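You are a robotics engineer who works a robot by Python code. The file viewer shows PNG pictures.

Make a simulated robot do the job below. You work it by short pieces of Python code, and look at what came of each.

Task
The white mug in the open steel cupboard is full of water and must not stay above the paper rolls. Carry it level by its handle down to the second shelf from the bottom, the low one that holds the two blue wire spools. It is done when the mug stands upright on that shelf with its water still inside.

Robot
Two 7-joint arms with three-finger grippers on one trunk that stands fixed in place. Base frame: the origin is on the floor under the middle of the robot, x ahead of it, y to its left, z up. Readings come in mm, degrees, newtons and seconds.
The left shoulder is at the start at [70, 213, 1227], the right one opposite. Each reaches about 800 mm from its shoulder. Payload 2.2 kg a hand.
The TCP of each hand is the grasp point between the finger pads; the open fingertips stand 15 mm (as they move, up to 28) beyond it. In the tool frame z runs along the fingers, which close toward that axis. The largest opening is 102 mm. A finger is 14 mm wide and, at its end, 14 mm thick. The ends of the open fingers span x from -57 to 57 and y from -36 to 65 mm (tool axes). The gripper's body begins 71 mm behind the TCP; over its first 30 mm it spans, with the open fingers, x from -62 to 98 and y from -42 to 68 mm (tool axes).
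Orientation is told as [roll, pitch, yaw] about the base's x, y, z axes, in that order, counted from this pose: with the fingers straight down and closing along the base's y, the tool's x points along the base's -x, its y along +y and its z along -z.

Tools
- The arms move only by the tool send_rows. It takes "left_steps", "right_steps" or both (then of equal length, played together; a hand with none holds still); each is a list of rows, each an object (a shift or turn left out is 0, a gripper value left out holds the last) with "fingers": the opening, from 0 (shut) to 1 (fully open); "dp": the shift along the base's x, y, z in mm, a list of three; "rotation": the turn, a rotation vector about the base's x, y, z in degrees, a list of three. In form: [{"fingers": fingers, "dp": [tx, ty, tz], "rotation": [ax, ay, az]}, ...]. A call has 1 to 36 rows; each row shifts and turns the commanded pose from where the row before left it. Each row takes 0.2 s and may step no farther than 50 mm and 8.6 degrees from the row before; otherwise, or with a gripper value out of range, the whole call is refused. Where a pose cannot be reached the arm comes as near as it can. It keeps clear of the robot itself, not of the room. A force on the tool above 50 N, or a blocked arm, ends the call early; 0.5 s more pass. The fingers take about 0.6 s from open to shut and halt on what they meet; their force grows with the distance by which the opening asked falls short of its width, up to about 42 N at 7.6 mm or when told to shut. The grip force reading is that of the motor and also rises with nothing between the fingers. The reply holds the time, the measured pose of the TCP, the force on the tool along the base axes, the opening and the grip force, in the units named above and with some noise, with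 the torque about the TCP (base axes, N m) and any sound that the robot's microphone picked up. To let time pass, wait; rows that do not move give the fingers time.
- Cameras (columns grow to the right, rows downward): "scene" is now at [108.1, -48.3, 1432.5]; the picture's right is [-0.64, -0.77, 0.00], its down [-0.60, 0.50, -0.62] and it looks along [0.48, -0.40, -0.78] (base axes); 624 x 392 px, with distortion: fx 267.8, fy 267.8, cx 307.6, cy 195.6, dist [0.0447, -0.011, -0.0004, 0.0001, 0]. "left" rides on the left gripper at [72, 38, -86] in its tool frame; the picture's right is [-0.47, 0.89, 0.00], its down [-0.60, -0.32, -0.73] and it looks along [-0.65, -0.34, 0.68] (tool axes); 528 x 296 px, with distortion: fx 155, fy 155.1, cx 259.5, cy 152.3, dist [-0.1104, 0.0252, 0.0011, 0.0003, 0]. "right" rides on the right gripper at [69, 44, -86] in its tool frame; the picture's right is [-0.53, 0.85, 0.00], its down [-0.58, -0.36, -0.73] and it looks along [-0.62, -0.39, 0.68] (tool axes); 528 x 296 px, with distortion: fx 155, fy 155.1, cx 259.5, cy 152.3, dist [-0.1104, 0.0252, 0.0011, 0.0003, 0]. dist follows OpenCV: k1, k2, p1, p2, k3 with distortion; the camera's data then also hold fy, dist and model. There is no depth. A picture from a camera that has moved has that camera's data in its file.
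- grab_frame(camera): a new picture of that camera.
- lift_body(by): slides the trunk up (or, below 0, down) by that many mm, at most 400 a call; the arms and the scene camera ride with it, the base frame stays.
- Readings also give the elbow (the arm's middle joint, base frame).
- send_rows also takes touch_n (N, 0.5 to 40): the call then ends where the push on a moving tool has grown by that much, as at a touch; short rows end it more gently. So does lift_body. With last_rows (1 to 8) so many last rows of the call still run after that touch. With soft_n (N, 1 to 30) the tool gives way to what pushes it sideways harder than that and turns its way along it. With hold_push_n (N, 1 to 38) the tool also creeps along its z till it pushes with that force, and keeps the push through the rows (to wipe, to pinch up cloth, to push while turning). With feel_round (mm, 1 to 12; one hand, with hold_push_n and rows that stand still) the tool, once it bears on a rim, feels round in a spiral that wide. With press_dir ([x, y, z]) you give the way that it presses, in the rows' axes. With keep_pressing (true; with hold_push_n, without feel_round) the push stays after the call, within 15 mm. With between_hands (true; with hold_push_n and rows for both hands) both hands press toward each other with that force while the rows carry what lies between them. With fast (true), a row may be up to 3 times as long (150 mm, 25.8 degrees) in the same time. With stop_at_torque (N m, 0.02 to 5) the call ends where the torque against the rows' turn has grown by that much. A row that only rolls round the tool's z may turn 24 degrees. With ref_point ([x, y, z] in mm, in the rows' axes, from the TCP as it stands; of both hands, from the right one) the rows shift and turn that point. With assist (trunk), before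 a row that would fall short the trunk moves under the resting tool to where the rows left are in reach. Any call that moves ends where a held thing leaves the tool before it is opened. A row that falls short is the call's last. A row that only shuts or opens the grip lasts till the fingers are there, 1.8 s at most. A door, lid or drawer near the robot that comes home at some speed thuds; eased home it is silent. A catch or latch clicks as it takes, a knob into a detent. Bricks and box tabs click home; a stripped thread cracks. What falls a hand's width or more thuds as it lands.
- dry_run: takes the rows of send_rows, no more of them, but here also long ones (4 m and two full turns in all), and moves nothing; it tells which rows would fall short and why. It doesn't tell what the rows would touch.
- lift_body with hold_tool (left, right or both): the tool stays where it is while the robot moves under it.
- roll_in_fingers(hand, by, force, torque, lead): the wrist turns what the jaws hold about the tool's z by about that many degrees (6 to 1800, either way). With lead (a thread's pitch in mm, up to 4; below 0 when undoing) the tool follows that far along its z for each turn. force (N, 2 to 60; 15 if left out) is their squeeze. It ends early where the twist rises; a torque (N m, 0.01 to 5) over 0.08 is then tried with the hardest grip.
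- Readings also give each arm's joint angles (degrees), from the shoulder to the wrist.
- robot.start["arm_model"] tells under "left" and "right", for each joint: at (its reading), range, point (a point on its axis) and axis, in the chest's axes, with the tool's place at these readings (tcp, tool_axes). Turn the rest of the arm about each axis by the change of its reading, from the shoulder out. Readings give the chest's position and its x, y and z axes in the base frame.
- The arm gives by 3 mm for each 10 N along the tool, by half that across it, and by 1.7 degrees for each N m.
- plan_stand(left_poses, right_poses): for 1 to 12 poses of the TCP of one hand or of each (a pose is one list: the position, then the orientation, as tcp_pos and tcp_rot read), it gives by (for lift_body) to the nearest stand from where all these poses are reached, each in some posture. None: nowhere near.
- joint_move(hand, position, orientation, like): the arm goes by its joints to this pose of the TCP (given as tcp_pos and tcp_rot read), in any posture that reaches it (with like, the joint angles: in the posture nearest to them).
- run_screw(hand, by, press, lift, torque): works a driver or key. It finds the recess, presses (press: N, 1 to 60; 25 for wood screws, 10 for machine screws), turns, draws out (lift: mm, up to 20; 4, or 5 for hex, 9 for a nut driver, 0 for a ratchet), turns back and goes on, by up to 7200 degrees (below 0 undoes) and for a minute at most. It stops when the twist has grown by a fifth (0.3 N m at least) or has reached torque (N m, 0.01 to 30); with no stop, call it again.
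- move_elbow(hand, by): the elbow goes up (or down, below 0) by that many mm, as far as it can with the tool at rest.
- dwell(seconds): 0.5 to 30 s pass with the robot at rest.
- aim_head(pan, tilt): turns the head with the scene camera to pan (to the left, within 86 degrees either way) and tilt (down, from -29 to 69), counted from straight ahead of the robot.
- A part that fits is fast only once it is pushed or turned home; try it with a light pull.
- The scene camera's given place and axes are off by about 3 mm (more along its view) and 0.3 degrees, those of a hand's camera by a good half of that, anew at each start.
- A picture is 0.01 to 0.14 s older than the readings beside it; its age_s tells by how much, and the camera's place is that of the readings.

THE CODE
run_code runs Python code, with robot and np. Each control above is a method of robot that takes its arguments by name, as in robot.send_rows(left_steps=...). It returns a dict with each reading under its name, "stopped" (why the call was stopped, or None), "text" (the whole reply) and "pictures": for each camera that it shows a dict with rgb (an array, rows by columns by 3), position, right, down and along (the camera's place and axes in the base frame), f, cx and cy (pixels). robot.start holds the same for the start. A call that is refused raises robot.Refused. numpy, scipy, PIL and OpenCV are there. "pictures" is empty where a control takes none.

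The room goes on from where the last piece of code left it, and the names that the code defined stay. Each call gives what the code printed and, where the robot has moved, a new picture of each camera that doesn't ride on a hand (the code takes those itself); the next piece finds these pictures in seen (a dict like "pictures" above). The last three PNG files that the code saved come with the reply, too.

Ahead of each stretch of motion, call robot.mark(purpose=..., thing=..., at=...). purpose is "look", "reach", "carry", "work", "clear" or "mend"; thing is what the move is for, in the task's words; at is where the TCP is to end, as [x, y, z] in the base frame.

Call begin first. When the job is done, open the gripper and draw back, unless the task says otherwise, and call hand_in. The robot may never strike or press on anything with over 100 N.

Request:
begin()

```text
The code runs in /workdir/runs/start0.
time: 0.0
left_tcp_pos: [474.0, 49.9, 1348.6]
left_tcp_rot: [0.0, 0.1, 0.0]
left_ft_force: [-0.1, -0.2, 0.4]
left_torque: [-0.01, 0.01, 0.0]
left_width: 100.2
left_finger_force: 0.1
left_joint angles: [132.4, 6.5, -96.4, 50.0, -55.2, 115.2, -130.9]
left_elbow: [294.8, 219.3, 1428.4]
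right_tcp_pos: [282.8, -206.0, 1416.1]
right_tcp_rot: [0.1, 0.0, 0.2]
right_ft_force: [-0.5, 0.1, -0.2]
right_torque: [0.01, 0.03, -0.02]
right_width: 99.5
right_finger_force: 0.0
right_joint angles: [-3.0, 145.8, 51.2, 88.6, -25.7, 115.2, -136.0]
right_elbow: [100.8, -362.9, 1488.1]
trunk travel left (down, up): [-765.0, 175.0]
chest position: [-0.1, -0.4, 1226.5]
chest axes: [[1.0, 0.0004, 0.0], [-0.0004, 1.0, 0.0], [0.0, 0.0, 1.0]]
head pan, tilt: [-39.8, 51.5]
at 0 s; pictures: scene
```

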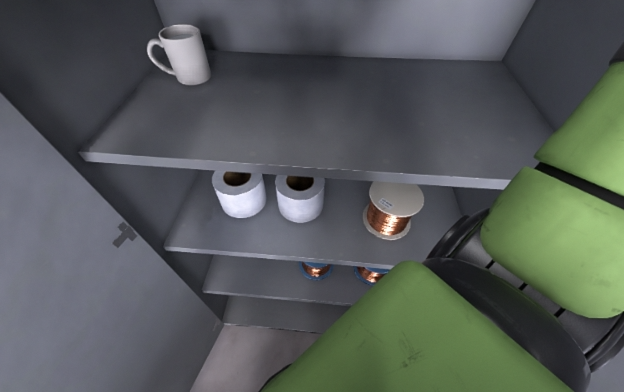

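```python
import numpy as np, cv2, json
from PIL import Image
print({k:(v if k not in('pictures','text') else None) for k,v in robot.start.items()})
def save(p,name,s=2):
    im=Image.fromarray(p['rgb']); im=im.resize((im.width*s,im.height*s),Image.LANCZOS); im.save(name)
P={}
for c in ['scene','left','right']:
    r=robot.grab_frame(camera=c)
    p=r['pictures'][c]; P[c]=p
    print(c,{k:v for k,v in p.items() if k!='rgb'})
    save(p,c+'0.png',2)
```

```text
{'stopped': None, 'text': None, 'time': 0.0, 'left_tcp_pos': [474.0, 49.9, 1348.6], 'left_tcp_rot': [0.0, 0.1, 0.0], 'left_ft_force': [-0.1, -0.2, 0.4], 'left_torque': [-0.01, 0.01, 0.0], 'left_width': 100.2, 'left_finger_force': 0.1, 'left_joint angles': [132.4, 6.5, -96.4, 50.0, -55.2, 115.2, -130.9], 'left_elbow': [294.8, 219.3, 1428.4], 'right_tcp_pos': [282.8, -206.0, 1416.1], 'right_tcp_rot': [0.1, 0.0, 0.2], 'right_ft_force': [-0.5, 0.1, -0.2], 'right_torque': [0.01, 0.03, -0.02], 'right_width': 99.5, 'right_finger_force': 0.0, 'right_joint angles': [-3.0, 145.8, 51.2, 88.6, -25.7, 115.2, -136.0], 'right_elbow': [100.8, -362.9, 1488.1], 'trunk travel left (down, up)': [-765.0, 175.0], 'chest position': [-0.1, -0.4, 1226.5], 'chest axes': [[1.0, 0.0004, 0.0], [-0.0004, 1.0, 0.0], [0.0, 0.0, 1.0]], 'head pan, tilt': [-39.8, 51.5], 'pictures': None, 'arm_model': {'left': {'at': [132.36, 6.55, -96.39, 50.01, -55.19, 115.16, -130.91], 'range': [[-66.0, 170.0], [-23.0, 147.0], [-147.0, 147.0], [2.0, 144.0], [-164.0, 164.0], [-115.0, 115.0], [-172.0, 172.0]], 'point': [[70.0, 146.2, 0.0], [70.0, 213.3, 0.0], [136.4, 223.6, 60.6], [296.0, 219.3, 201.7], [362.1, 179.2, 254.5], [474.4, 49.9, 335.0], [474.4, 49.8, 280.0]], 'axis': [[0.0, -1.0, 0.0], [-0.6737, 0.0, 0.739], [-0.7342, -0.114, -0.6693], [0.6602, 0.1106, -0.7429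], [-0.5934, 0.6831, -0.4256], [0.7549, 0.6558, 0.0001], [-0.0004, 0.0003, 1.0]], 'slides': [False, False, False, False, False, False, False], 'tcp': [474.5, 49.8, 121.5], 'tool_axes': [[-1.0, -0.0012, -0.0004], [-0.0012, 1.0, -0.0003], [0.0004, -0.0003, -1.0]]}, 'right': {'at': [-2.96, 145.77, 51.21, 88.64, -25.71, 115.16, -136.0], 'range': [[-66.0, 170.0], [-23.0, 147.0], [-147.0, 147.0], [2.0, 144.0], [-164.0, 164.0], [-115.0, 115.0], [-172.0, 172.0]], 'point': [[70.0, -146.2, 0.0], [70.0, -213.3, 0.0], [73.9, -264.2, 74.7], [101.5, -364.4, 260.7], [160.1, -324.8, 322.0], [283.0, -205.4, 402.5], [283.0, -205.4, 347.5]], 'axis': [[0.0, -1.0, 0.0], [-0.9987, 0.0, 0.0516], [0.0426, -0.5625, 0.8257], [-0.7602, 0.5179, 0.3921], [0.6491, 0.6309, 0.4251], [-0.6968, 0.7173, -0.0007], [0.0004, -0.0005, -1.0]], 'slides': [False, False, False, False, False, False, False], 'tcp': [283.1, -205.5, 189.0], 'tool_axes': [[-1.0, -0.003, -0.0004], [-0.003, 1.0, -0.0005], [0.0004, -0.0005, -1.0]]}}}
scene {'position': array([ 108.1,  -48.3, 1432.5]), 'right': array([-0.6399, -0.7685,  0.    ]), 'down': array([-0.6018,  0.5011, -0.6219]), 'along': array([ 0.4779, -0.3979, -0.7831]), 'f': 267.8, 'cx': 307.6, 'cy': 195.6, 'fy': 267.8, 'dist': array([ 0.0447, -0.011 , -0.0004,  0.0001,  0.    ]), 'model': 'radial', 'age_s': 0.042}
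left {'position': array([ 403.1,   87.7, 1433.8]), 'right': array([ 4.643e-01,  8.857e-01, -1.000e-04]), 'down': array([ 0.6035, -0.3162,  0.732 ]), 'along': array([ 0.6483, -0.3399, -0.6813]), 'f': 155.0, 'cx': 259.5, 'cy': 152.3, 'fy': 155.1, 'dist': array([-0.1104,  0.0252,  0.0011,  0.0003,  0.    ]), 'model': 'radial', 'age_s': 0.043}
right {'position': array([ 213.7, -161.9, 1501.6]), 'right': array([5.319e-01, 8.468e-01, 1.000e-04]), 'down': array([ 0.5769, -0.3625,  0.732 ]), 'along': array([ 0.6199, -0.3893, -0.6813]), 'f': 155.0, 'cx': 259.5, 'cy': 152.3, 'fy': 155.1, 'dist': array([-0.1104,  0.0252,  0.0011,  0.0003,  0.    ]), 'model': 'radial', 'age_s': 0.048}
at 0 s; pictures: scene0.png, left0.png, right0.png
```

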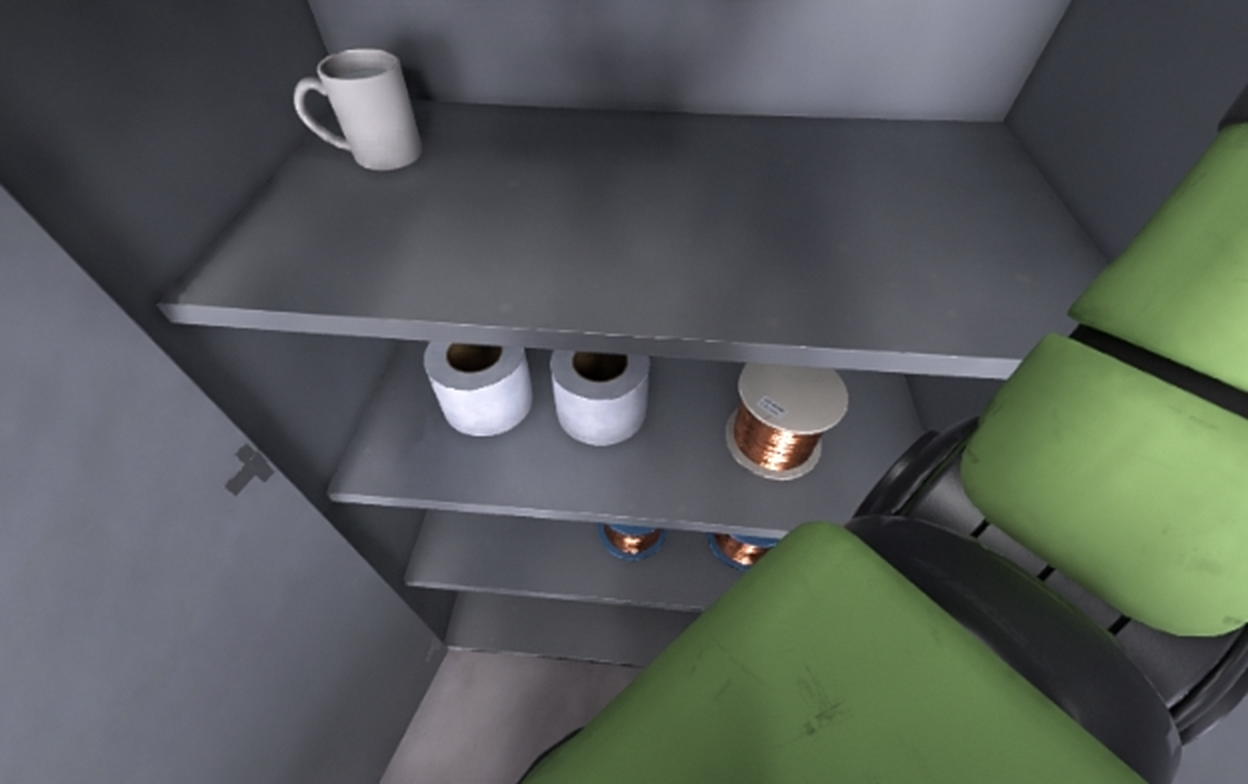

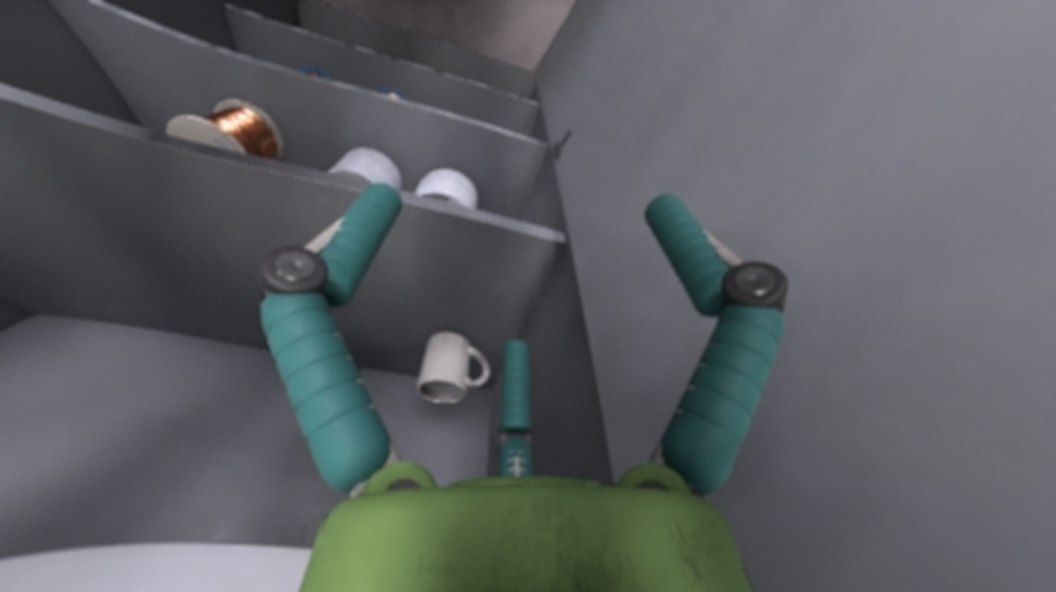

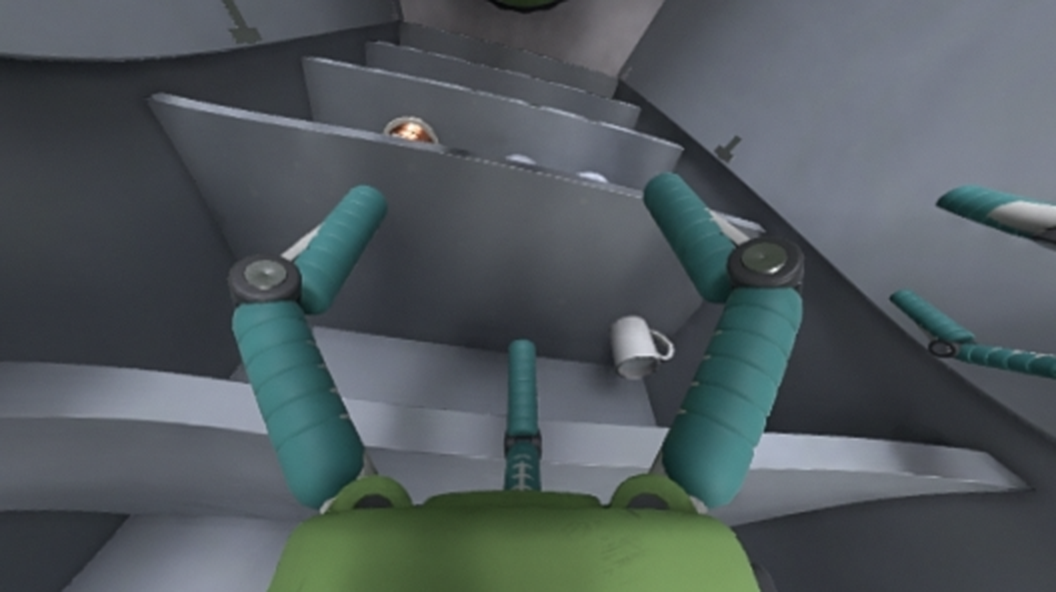

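```python
def K(p): return np.array([[p['f'],0,p['cx']],[0,p['fy'],p['cy']],[0,0,1.]])
def Rm(p): return np.array([p['right'],p['down'],p['along']]).T
def ray(p,u,v):
    x=cv2.undistortPointsIter(np.array([[[u,v]]],float),K(p),np.array(p['dist'],float),None,None,(3,100,1e-9))[0,0]
    d=Rm(p)@np.array([x[0],x[1],1]); return np.array(p['position'],float),d/np.linalg.norm(d)
def proj(p,X):
    X=np.atleast_2d(np.array(X,float)); Xc=(X-p['position'])@Rm(p)
    return cv2.projectPoints(Xc,np.zeros(3),np.zeros(3),K(p),np.array(p['dist'],float))[0][:,0]
def tri(*obs):
    A=np.zeros((3,3));b=np.zeros(3);rs=[]
    for p,u,v in obs:
        o,d=ray(p,u,v);M=np.eye(3)-np.outer(d,d);A+=M;b+=M@o;rs.append((o,M))
    X=np.linalg.solve(A,b);return X,[float(np.linalg.norm(M@(X-o))) for o,M in rs]
def onz(p,u,v,z):
    o,d=ray(p,u,v);return o+d*(z-o[2])/d[2]
def crop(p,x0,y0,x1,y1,s,name,pts=None,gain=1.0,grid=10):
    a=np.clip(p['rgb'][y0:y1,x0:x1].astype(float)*gain,0,255).astype(np.uint8)
    a=cv2.resize(a,None,fx=s,fy=s,interpolation=cv2.INTER_CUBIC)
    for x in range((x0//grid+1)*grid,x1,grid):
        X=int((x-x0+.5)*s);cv2.line(a,(X,0),(X,7),(255,255,0),1);cv2.putText(a,str(x),(X-10,18),0,.35,(255,255,0),1)
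    for y in range((y0//grid+1)*grid,y1,grid):
        Y=int((y-y0+.5)*s);cv2.line(a,(0,Y),(7,Y),(255,255,0),1);cv2.putText(a,str(y),(9,Y+4),0,.35,(255,255,0),1)
    if pts is not None:
        for u,v in pts:
            if abs(u)<5000 and abs(v)<5000: cv2.circle(a,(int((u-x0+.5)*s),int((v-y0+.5)*s)),1,(255,0,0),-1)
    Image.fromarray(a).save(name)
crop(P['scene'],135,10,235,100,10,'a.png')
crop(P['left'],195,155,260,215,14,'b.png')
crop(P['right'],290,145,355,205,14,'c.png')
```

```text
at 0 s; pictures: a.png, b.png, c.png
```

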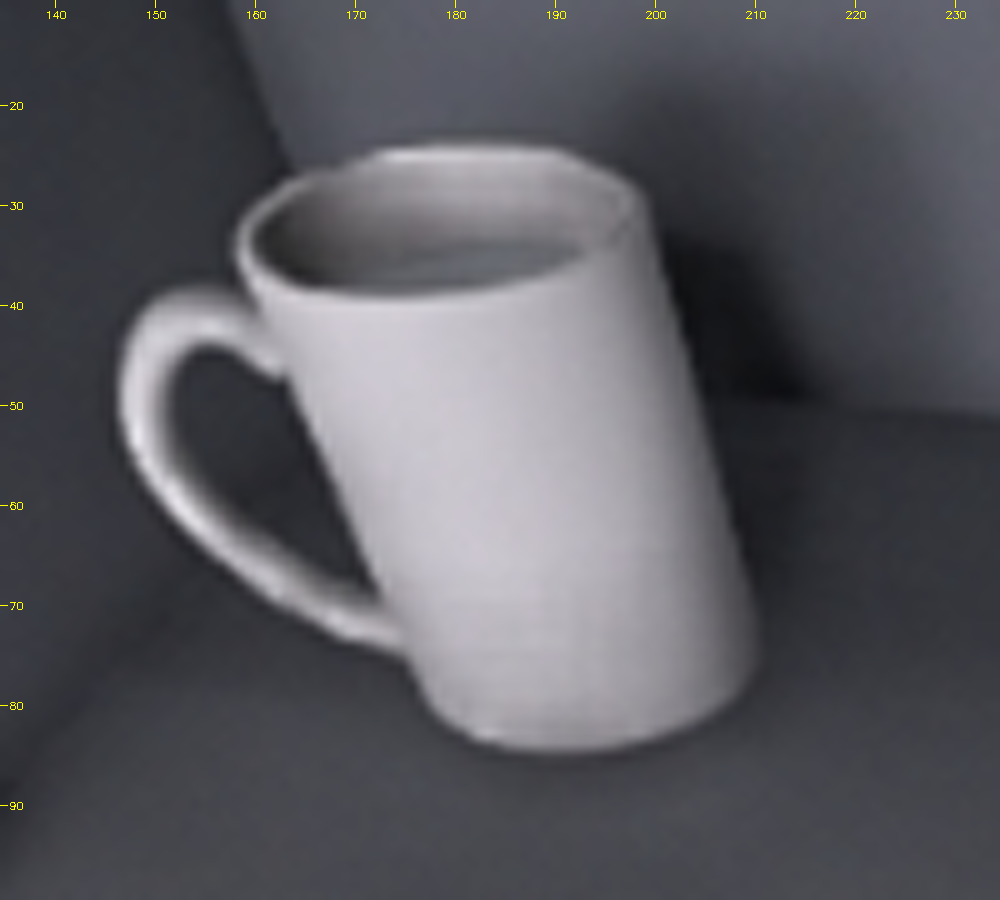

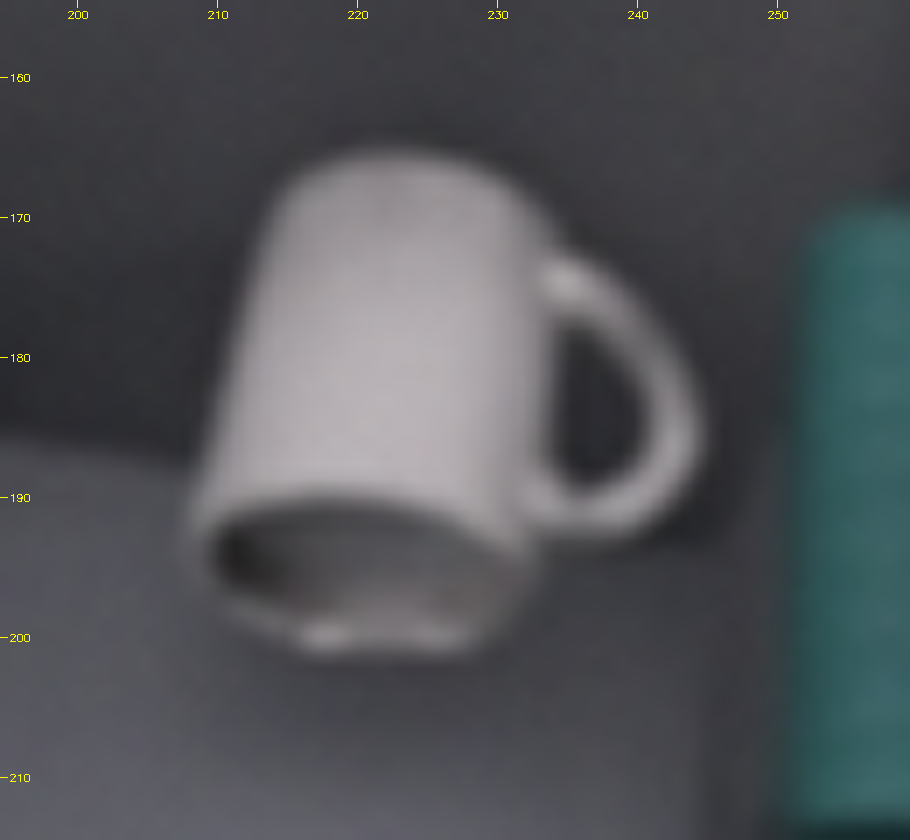

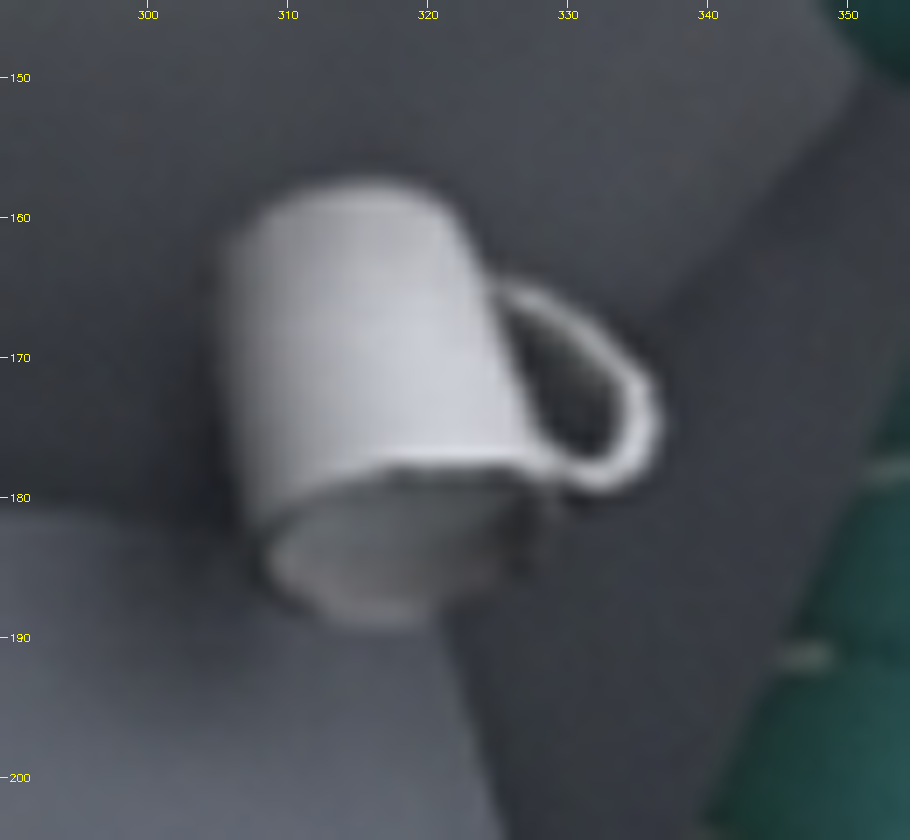

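```python
np.set_printoptions(precision=1,suppress=True)
S,L,R=P['scene'],P['left'],P['right']
print('rim',tri((S,178.7,31.7),(L,220.5,195.3),(R,318.3,182.8)))
print('handle out',tri((S,148.5,50),(L,242.5,185.5),(R,335.2,174)))
print('handle low',tri((S,174,73),(L,233.5,174),(R,324.5,165)))
print('handle up',tri((S,162,44),(L,232.5,190),(R,328,177)))
print('shelf3 left front top',tri((S,80,152.5),(L,283,121.5),(R,382,116)))
print('shelf2 left front top',tri((S,164.5,246.5),(L,273.5,73.5),(R,341.5,74.5)))
print('shelf1 left front top',tri((S,203,290.5),(L,269.5,52),(R,319.5,54.5)))
print('shelf0 left front top',tri((S,223.5,324),(L,267,36),(R,309.5,39)))
print('shelf3 back right',tri((S,502.5,60.5),(L,18,157),))
crop(S,60,130,260,340,5,'a.png',gain=1.6)
crop(L,220,20,310,135,8,'b.png',gain=1.6)
crop(R,285,20,400,135,8,'c.png',gain=1.6)
```

```text
rim (array([ 749.8, -237.7, 1198.8]), [2.055004936091541, 0.9151672127692, 1.598380092969062])
handle out (array([ 772.3, -170.7, 1171. ]), [4.135427841362333, 3.450408786946943, 1.144235960204719])
handle low (array([ 752.1, -196.8, 1127.1]), [0.9403969636544524, 1.3588368519359377, 1.2863358803039158])
handle up (array([ 759.5, -199. , 1182.6]), [1.3438285790100752, 0.889257814886575, 2.066425453184009])
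shelf3 left front top (array([ 641.7,   31.1, 1101.7]), [2.2149911790012746, 1.2169109430888914, 2.1088176915457684])
shelf2 left front top (array([640.8,  30.3, 752.9]), [2.396085299708742, 2.2723069202614283, 2.931843868788911])
shelf1 left front top (array([641. ,  29.7, 393.3]), [0.7762146087872063, 0.46301083080823463, 0.7205168287288999])
shelf0 left front top (array([603.1,  47.7,  87.7]), [6.289953712810642, 3.905845481561165, 5.890264703598038])
shelf3 back right (array([ 331.1, -876.2, 1098.6]), [0.7512776146224419, 0.7512776146225156])
at 0 s; pictures: a.png, b.png, c.png
```

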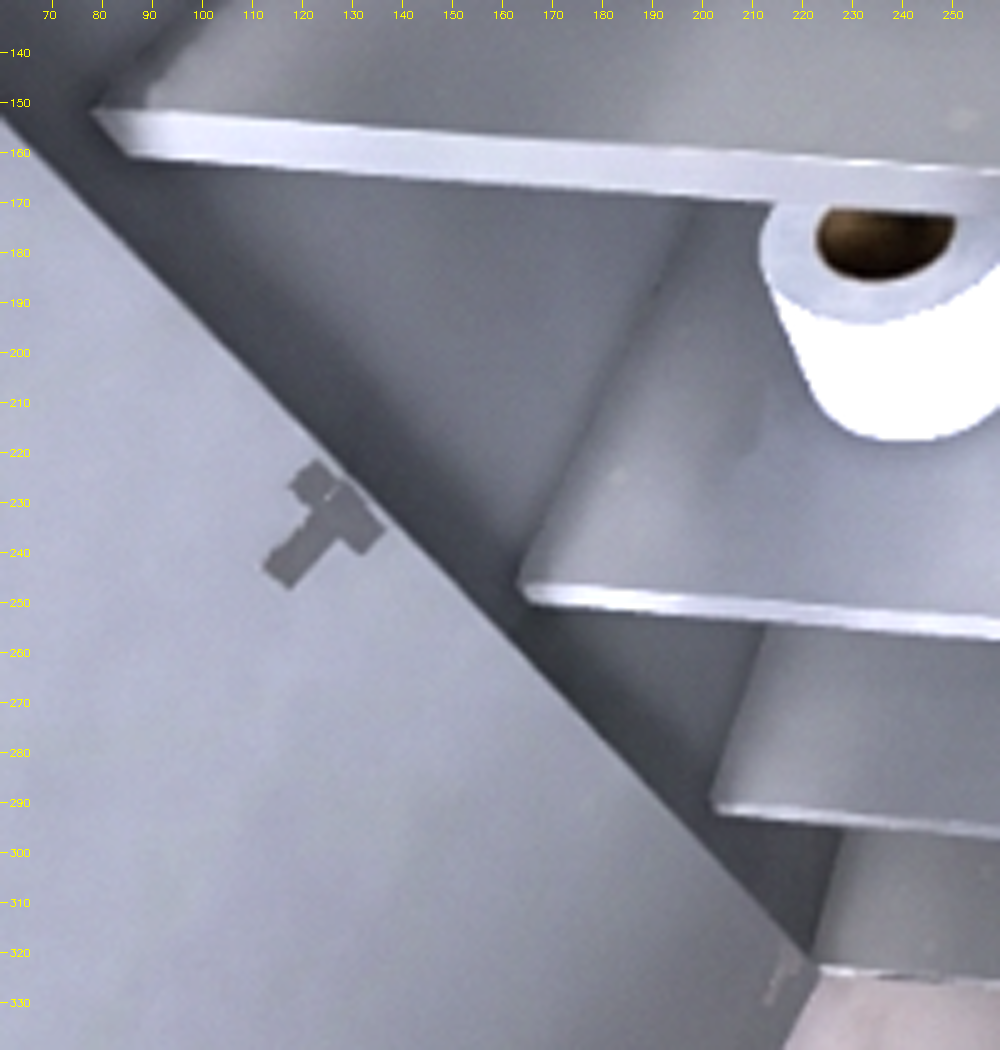

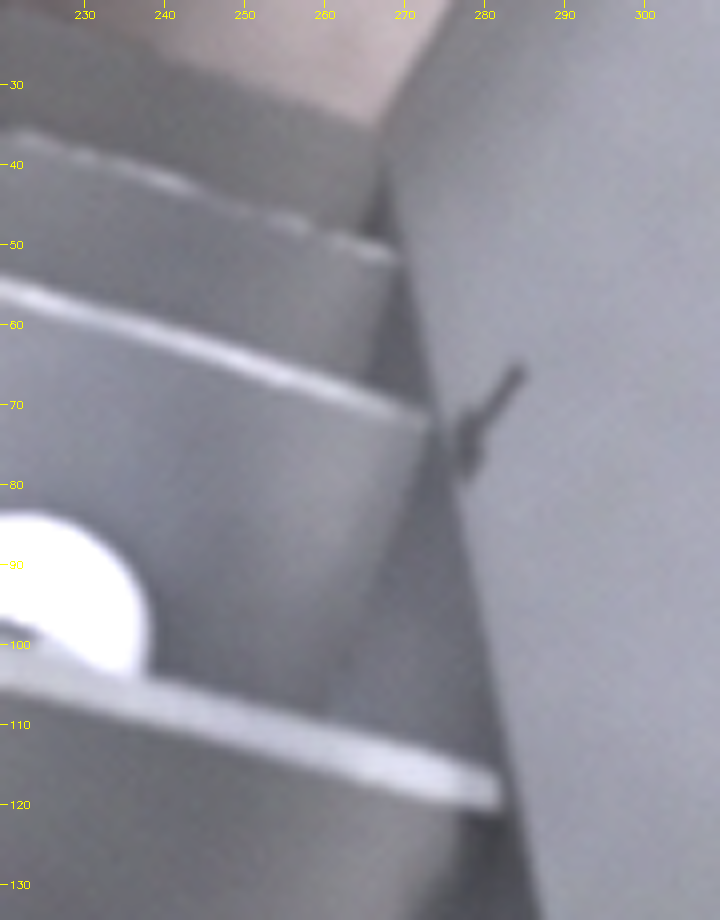

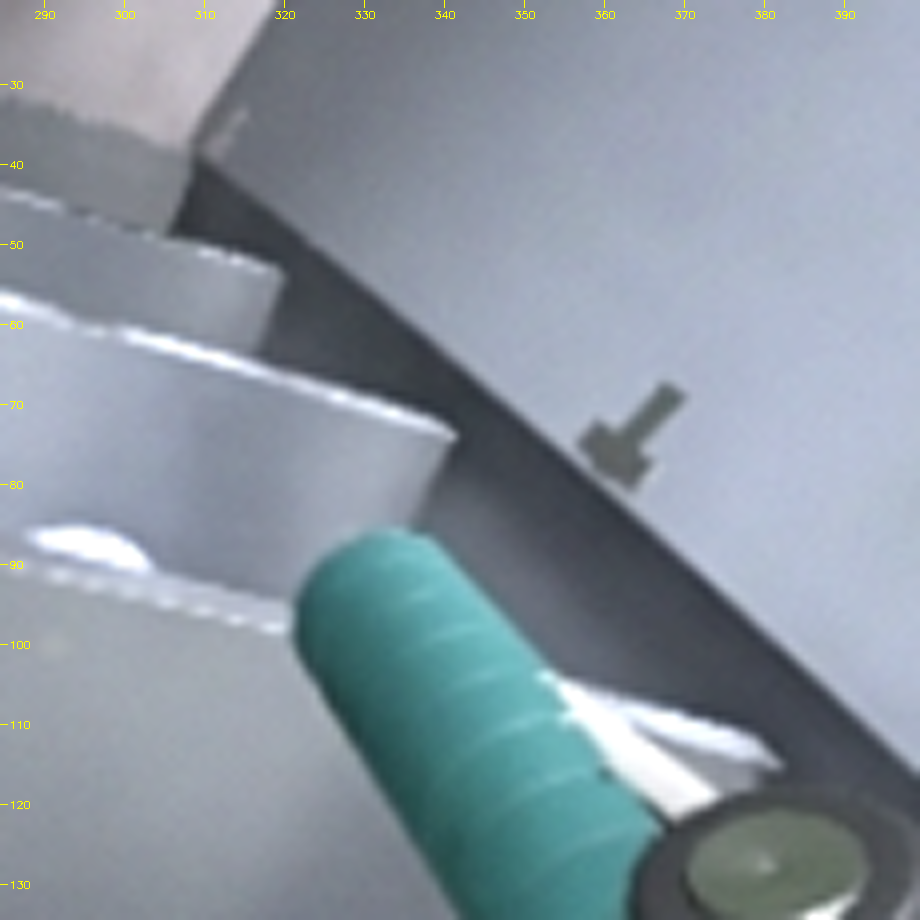

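```python
print('s3 FL',tri((S,78.5,151.2),(L,282.5,121),(R,382.5,115.5)))
print('s3 FL bottom',tri((S,85.5,160.5),(L,281.5,116.5),(R,379,111.5)))
print('s2 FL',tri((S,163,246),(L,273.5,73.3),(R,341.8,74.3)))
print('s1 FL',tri((S,202,289.7),(L,269.3,52.2),(R,320,53.8)))
for n,(p,u,v) in dict(FL=(S,78.5,151.2),Fm=(S,260,163.3),Fr=(S,508,180),BR=(S,502.5,60.5),Bm=(S,230,50.8),FR_R=(R,74,49),BR_R=(R,156,163),BL_L=(L,245,193.5)).items():
    print(n,onz(p,u,v,1100))
print('door left bottom',onz(S,223,324,40),onz(S,191,391,40),onz(L,267,36,40),onz(L,288,0,40),onz(R,309,39,40),onz(R,332,0,40))
print('hinge',tri((S,114.5,245),(L,284.5,65.5),(R,369,68)),tri((S,127,231),(L,278,75),(R,361,76)))
crop(R,0,0,264,150,4,'a.png',gain=1.5,grid=20)
crop(R,0,150,528,296,2,'b.png',gain=1.5,grid=20)
crop(S,270,160,440,340,5,'c.png',gain=1.3)
```

```text
s3 FL (array([ 635.9,   30.9, 1107.2]), [2.0942506878389033, 1.183373226934798, 1.9772796107891581])
s3 FL bottom (array([ 635.1,   31.3, 1086.6]), [0.9436340863082235, 1.7531706290193745, 2.2241013070678877])
s2 FL (array([637.5,  31.1, 760.5]), [1.0051892638892868, 2.0743248052171386, 2.2726858105317618])
s1 FL (array([634.8,  29.9, 412.7]), [2.027622307523972, 2.264379307017639, 4.234196206691899])
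FL [ 647.8   30.5 1100. ]
Fm [ 419.7 -199.4 1100. ]
Fr [ 127.3 -488.3 1100. ]
BR [ 330.7 -874.7 1100. ]
Bm [ 829.8 -375.9 1100. ]
FR_R [  37.1 -573.  1100. ]
BR_R [ 397.6 -807.2 1100. ]
BL_L [ 930.  -261.8 1100. ]
door left bottom [615.4  53.9  40. ] [472.9 276.   40. ] [611.1  42.3  40. ] [481.6 263.   40. ] [619.8  54.2  40. ] [469.7 286.   40. ]
hinge (array([573.2,  85.3, 923.8]), [0.9964687923919674, 2.510601507104496, 3.321583178299379]) (array([591.5,  55.2, 922.6]), [1.952237762056178, 2.475934088809462, 4.2497815741898])
at 0 s; pictures: a.png, b.png, c.png
```

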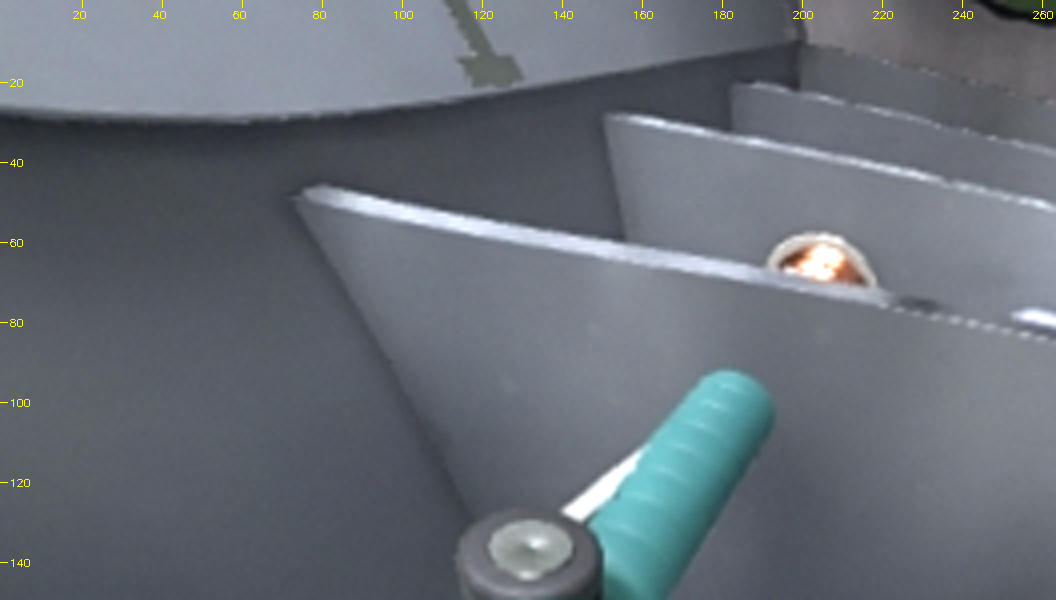

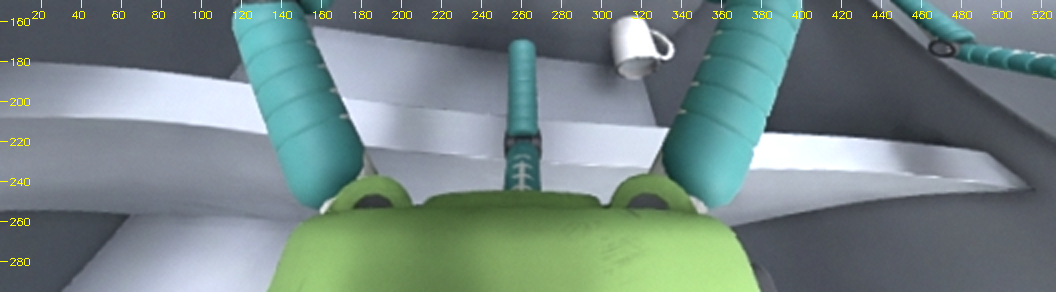

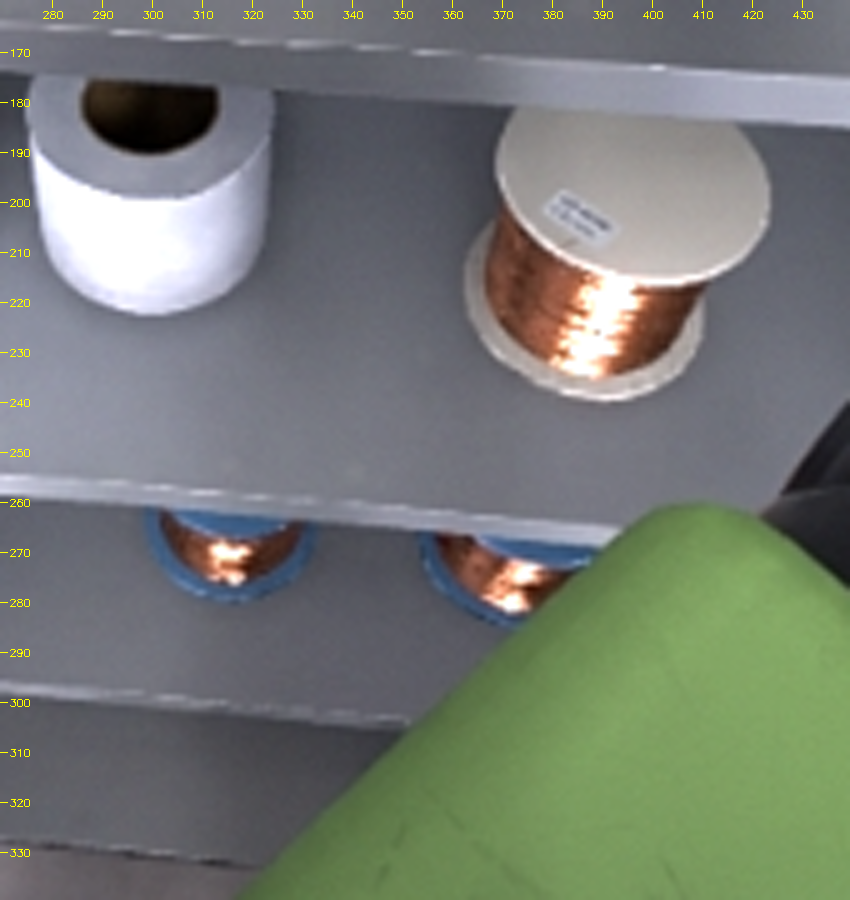

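```python
from scipy.spatial.transform import Rotation as Rot
R0=np.diag([-1.,1,-1])
def rpy2R(r): return Rot.from_euler('xyz',r,degrees=True).as_matrix()@R0
def R2rpy(M): return Rot.from_matrix(M@R0.T).as_euler('xyz',degrees=True)
st=robot.start
Tr=rpy2R(st['right_tcp_rot']);pr=np.array(st['right_tcp_pos'])
def onfinger(p,u,v,ang,Tp,TR,off=0):
    o,d=ray(p,u,v);o=TR.T@(o-Tp);d=TR.T@d
    e=np.array([np.cos(np.radians(ang)),np.sin(np.radians(ang)),0]);n=np.array([-e[1],e[0],0])
    n=n*np.sign(n@o)
    X=o+d*((off-o@n)/(d@n));return np.array([X@e,X[2]])
for n,(u,v,off) in dict(tip=(331.5,94,0),tipend=(329,87,0),knuckle=(382,130,9),distal_base=(360,143,0),prox_top=(382,155,0),prox_base=(352,233,0),base=(326,250,8)).items():
    print(n,onfinger(R,u,v,90,pr,Tr,off))
crop(R,300,75,420,296,4,'a.png',gain=1.3)
crop(R,430,75,528,210,7,'b.png',gain=1.3)
def toolR(yaw,pitch,roll=0):
    y,p=np.radians([yaw,pitch]);z=np.array([np.cos(y)*np.cos(p),np.sin(y)*np.cos(p),-np.sin(p)])
    ty=np.array([np.sin(y),-np.cos(y),0]);tx=np.cross(ty,z)
    return np.array([tx,ty,z]).T@Rot.from_euler('z',roll,degrees=True).as_matrix()
G=toolR(-18,20);print(G.round(2).tolist(),R2rpy(G))
rv=Rot.from_matrix(G@Tr.T).as_rotvec(degrees=True);print(rv,np.linalg.norm(rv))
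d=robot.dry_run(right_steps=[dict(dp=[250,90,-180],rotation=rv.tolist())])
print(d)
print(robot.plan_stand(right_poses=[[772,-171,1160]+R2rpy(G).tolist()]))
```

```text
tip [61.2 17. ]
tipend [62.7 27. ]
knuckle [ 67.7 -36.9]
distal_base [ 59.4 -32.3]
prox_top [ 64.6 -42.8]
prox_base [ 41.5 -70.6]
base [ 32.3 -76.1]
[[0.33, -0.31, 0.89], [-0.11, -0.95, -0.29], [0.94, 0.0, -0.34]] [  0.  70. 162.]
[-94.4  14.7 134.7] 165.16930621248332
{'stopped': None, 'text': 'right hand would fall short: row 1 (row 1: joint 2, 6 at its end (1 is at the shoulder); short by 309.0 mm and 160.0 degrees; another posture of the arm reaches the last pose; with assist the robot looks for a place from which the rows are in reach)', 'right hand would fall short': 'row 1 (row 1: joint 2, 6 at its end (1 is at the shoulder); short by 309.0 mm and 160.0 degrees; another posture of the arm reaches the last pose; with assist the robot looks for a place from which the rows are in reach)', 'pictures': {}}
{'stopped': None, 'text': 'by: 0.0', 'by': 0.0, 'pictures': {}}
at 0 s; pictures: scene, a.png, b.png
```

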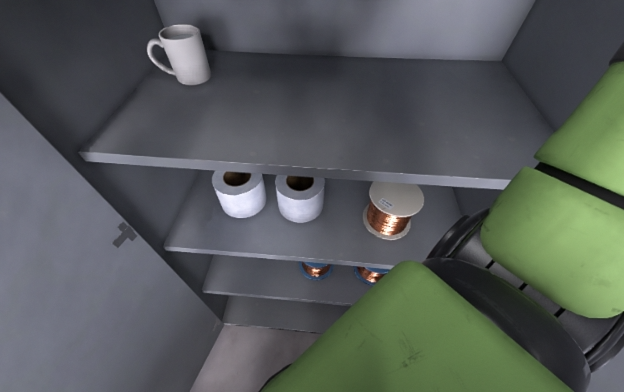

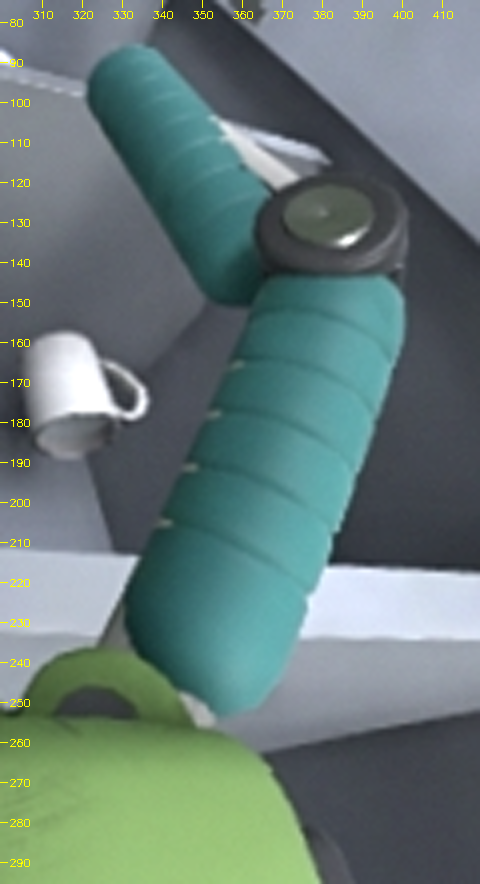

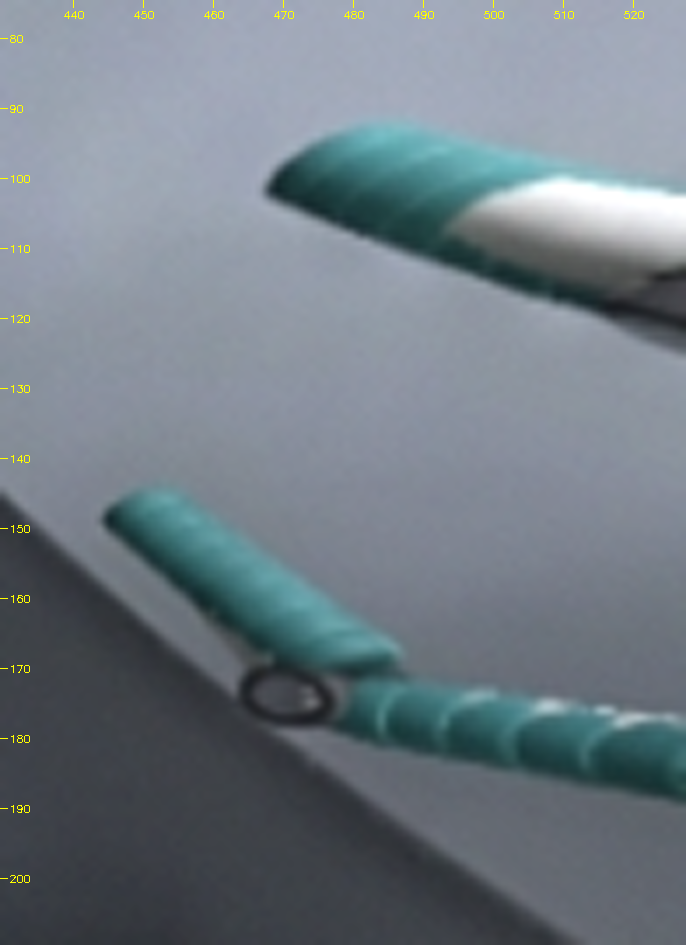

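```python
from scipy.optimize import least_squares
AM=st['arm_model']
def fk(side,q,cz=1226.5):
    m=AM[side];M=np.eye(3);t=np.zeros(3);pts=[];axs=[]
    for i in range(7):
        p=np.array(m['point'][i]);a=np.array(m['axis'][i]);a=a/np.linalg.norm(a)
        pts.append(M@p+t);axs.append(M@a)
        Ri=cv2.Rodrigues(a*np.radians(q[i]-m['at'][i]))[0]
        t=M@(p-Ri@p)+t;M=M@Ri
    o=np.array([0,-0.4,cz])
    return M@np.array(m['tcp'])+t+o,M@np.array(m['tool_axes']).T,np.array(pts)+o,np.array(axs)
O=np.array([636,31,0.]);U=np.array([-1,-1,0])/2**.5;W=np.array([1,-1,0])/2**.5
def c2b(u,w,z): return O+U*u+W*w+np.array([0,0,z])
def b2c(X): X=np.array(X)-O;return np.stack([X@U,X@W,X[...,2]],-1)
def swivel(pts):
    s,e,w=pts[1],pts[3],pts[5];a=(w-s)/np.linalg.norm(w-s);dn=np.array([0,0,-1.]);dn-=a*(dn@a);dn/=np.linalg.norm(dn);sd=np.cross(dn,a)
    return np.degrees(np.arctan2((e-s)@sd,(e-s)@dn))
def ik(side,p,G,q0,sw=None,cz=1226.5,reg=0.02):
    lo,hi=np.array(AM[side]['range']).T;q0=np.clip(q0,lo+.01,hi-.01)
    def f(q):
        P_,M,pts,_=fk(side,q,cz)
        r=[P_-p,3*Rot.from_matrix(M@G.T).as_rotvec(degrees=True),reg*(q-q0)]
        if sw is not None:r.append([((swivel(pts)-sw+180)%360-180)*.5])
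        return np.concatenate(r)
    s=least_squares(f,q0,bounds=(lo,hi));return s.x,np.linalg.norm(s.fun[:6])
q0=np.array(st['right_joint angles']);print(fk('right',q0)[0],swivel(fk('right',q0)[2]),b2c(fk('right',q0)[2]))
rng=np.random.default_rng(0);lo,hi=np.array(AM['right']['range']).T
for sw in [0,30,60,90,120,150]:
    sols=[]
    for k in range(10):
        q,e=ik('right',np.array([768,-170,1162]),G,rng.uniform(lo,hi),sw,reg=0.001)
        if e<1 and not any(np.abs(q-s).max()<10 for s in sols): sols.append(q);pts=fk('right',q)[2];print(sw,round(swivel(pts)),q,b2c(pts[3]),b2c(pts[5]))
```

```text
[ 283.2 -205.9 1415.5] 123.11601475815881 [[ 525.8 -274.6 1226.5]
 [ 573.3 -227.2 1226.5]
 [ 606.4 -188.4 1301.2]
 [ 657.6  -98.  1487.3]
 [ 588.1  -84.6 1548.5]
 [ 416.8  -82.  1629. ]
 [ 416.8  -82.  1574. ]]
0 0 [  58.9  -10.1   -6.    65.9  -31.9  -62.1 -152.7] [ 343.9  -76.9 1097.7] [ 139.9   56.7 1235. ]
0 0 [ 58.9 -10.1  -6.1  65.9 148.1  62.1  27.3] [ 343.9  -76.9 1097.7] [ 139.9   56.7 1235.1]
30 30 [  63.9    4.6  -31.5   65.9  -14.1  -68.7 -135.7] [ 380.6  -21.3 1115.6] [ 139.9   56.7 1235. ]
30 27 [ 63.1   3.3 -29.2  65.8 164.   68.3  42.9] [ 377.3  -26.2 1112.4] [ 139.4   56.3 1234.6]
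60 60 [  75.1   15.6  -59.2   65.9    4.5  -70.1 -117.8] [ 408.    19.  1164.3] [ 139.9   56.7 1235. ]
90 90 [  90.8   19.8  -89.8   65.9 -157.1   66.1   79.8] [ 418.8   33.4 1231. ] [ 139.9   56.7 1235.1]
120 120 [ 106.6   15.7 -120.4   65.9 -140.    57.2   96.1] [ 409.9   17.8 1297.6] [ 139.9   56.7 1235.1]
150 149 [ 117.6    5.4 -147.    65.9   55.2  -45.3  -70.1] [ 385.1  -21.3 1344.9] [ 139.9   56.7 1235. ]
150 149 [ 117.6    5.4 -147.    65.9 -124.8   45.3  109.9] [ 385.2  -21.3 1344.9] [ 139.8   56.7 1235.1]
at 0 s; pictures: none, as the robot has not moved
```

```python
robot.mark(purpose='look',thing='steel cupboard',at=st['right_tcp_pos'])
r=robot.aim_head(pan=-84,tilt=12)
print(r['text'])
S2=r['pictures']['scene'] if 'scene' in r['pictures'] else robot.grab_frame(camera='scene')['pictures']['scene']
print({k:v for k,v in S2.items() if k!='rgb'})
crop(S2,0,0,624,392,2,'a.png',gain=1.3,grid=20)
```

```text
time: 1.5
left_tcp_pos: [474.0, 49.6, 1348.6]
left_tcp_rot: [0.0, 0.1, 0.0]
left_ft_force: [0.7, -0.1, 1.0]
left_torque: [0.01, 0.02, 0.01]
left_width: 100.2
left_finger_force: 0.0
left_joint angles: [132.4, 6.5, -96.4, 50.0, -55.2, 115.2, -130.9]
left_elbow: [294.8, 219.3, 1428.4]
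right_tcp_pos: [282.8, -206.1, 1416.1]
right_tcp_rot: [0.1, 0.0, 0.2]
right_ft_force: [-1.4, -0.6, 0.2]
right_torque: [-0.04, 0.0, 0.02]
right_width: 99.5
right_finger_force: 0.0
right_joint angles: [-3.0, 145.8, 51.2, 88.6, -25.7, 115.2, -136.0]
right_elbow: [98.8, -365.5, 1488.1]
trunk travel left (down, up): [-765.0, 175.0]
chest position: [-0.1, -0.5, 1226.5]
chest axes: [[1.0, 0.0, 0.0], [0.0, 1.0, 0.0], [0.0, 0.0, 1.0]]
head pan, tilt: [-84.0, 12.1]
{'position': array([  59.8,  -92.8, 1493. ]), 'right': array([-1. , -0.1,  0. ]), 'down': array([-0. ,  0.2, -1. ]), 'along': array([ 0.1, -1. , -0.2]), 'f': 267.8, 'cx': 307.6, 'cy': 195.6, 'fy': 267.8, 'dist': array([ 0., -0., -0.,  0.,  0.]), 'model': 'radial', 'age_s': 0.026}
at 2 s; pictures: scene, a.png
```

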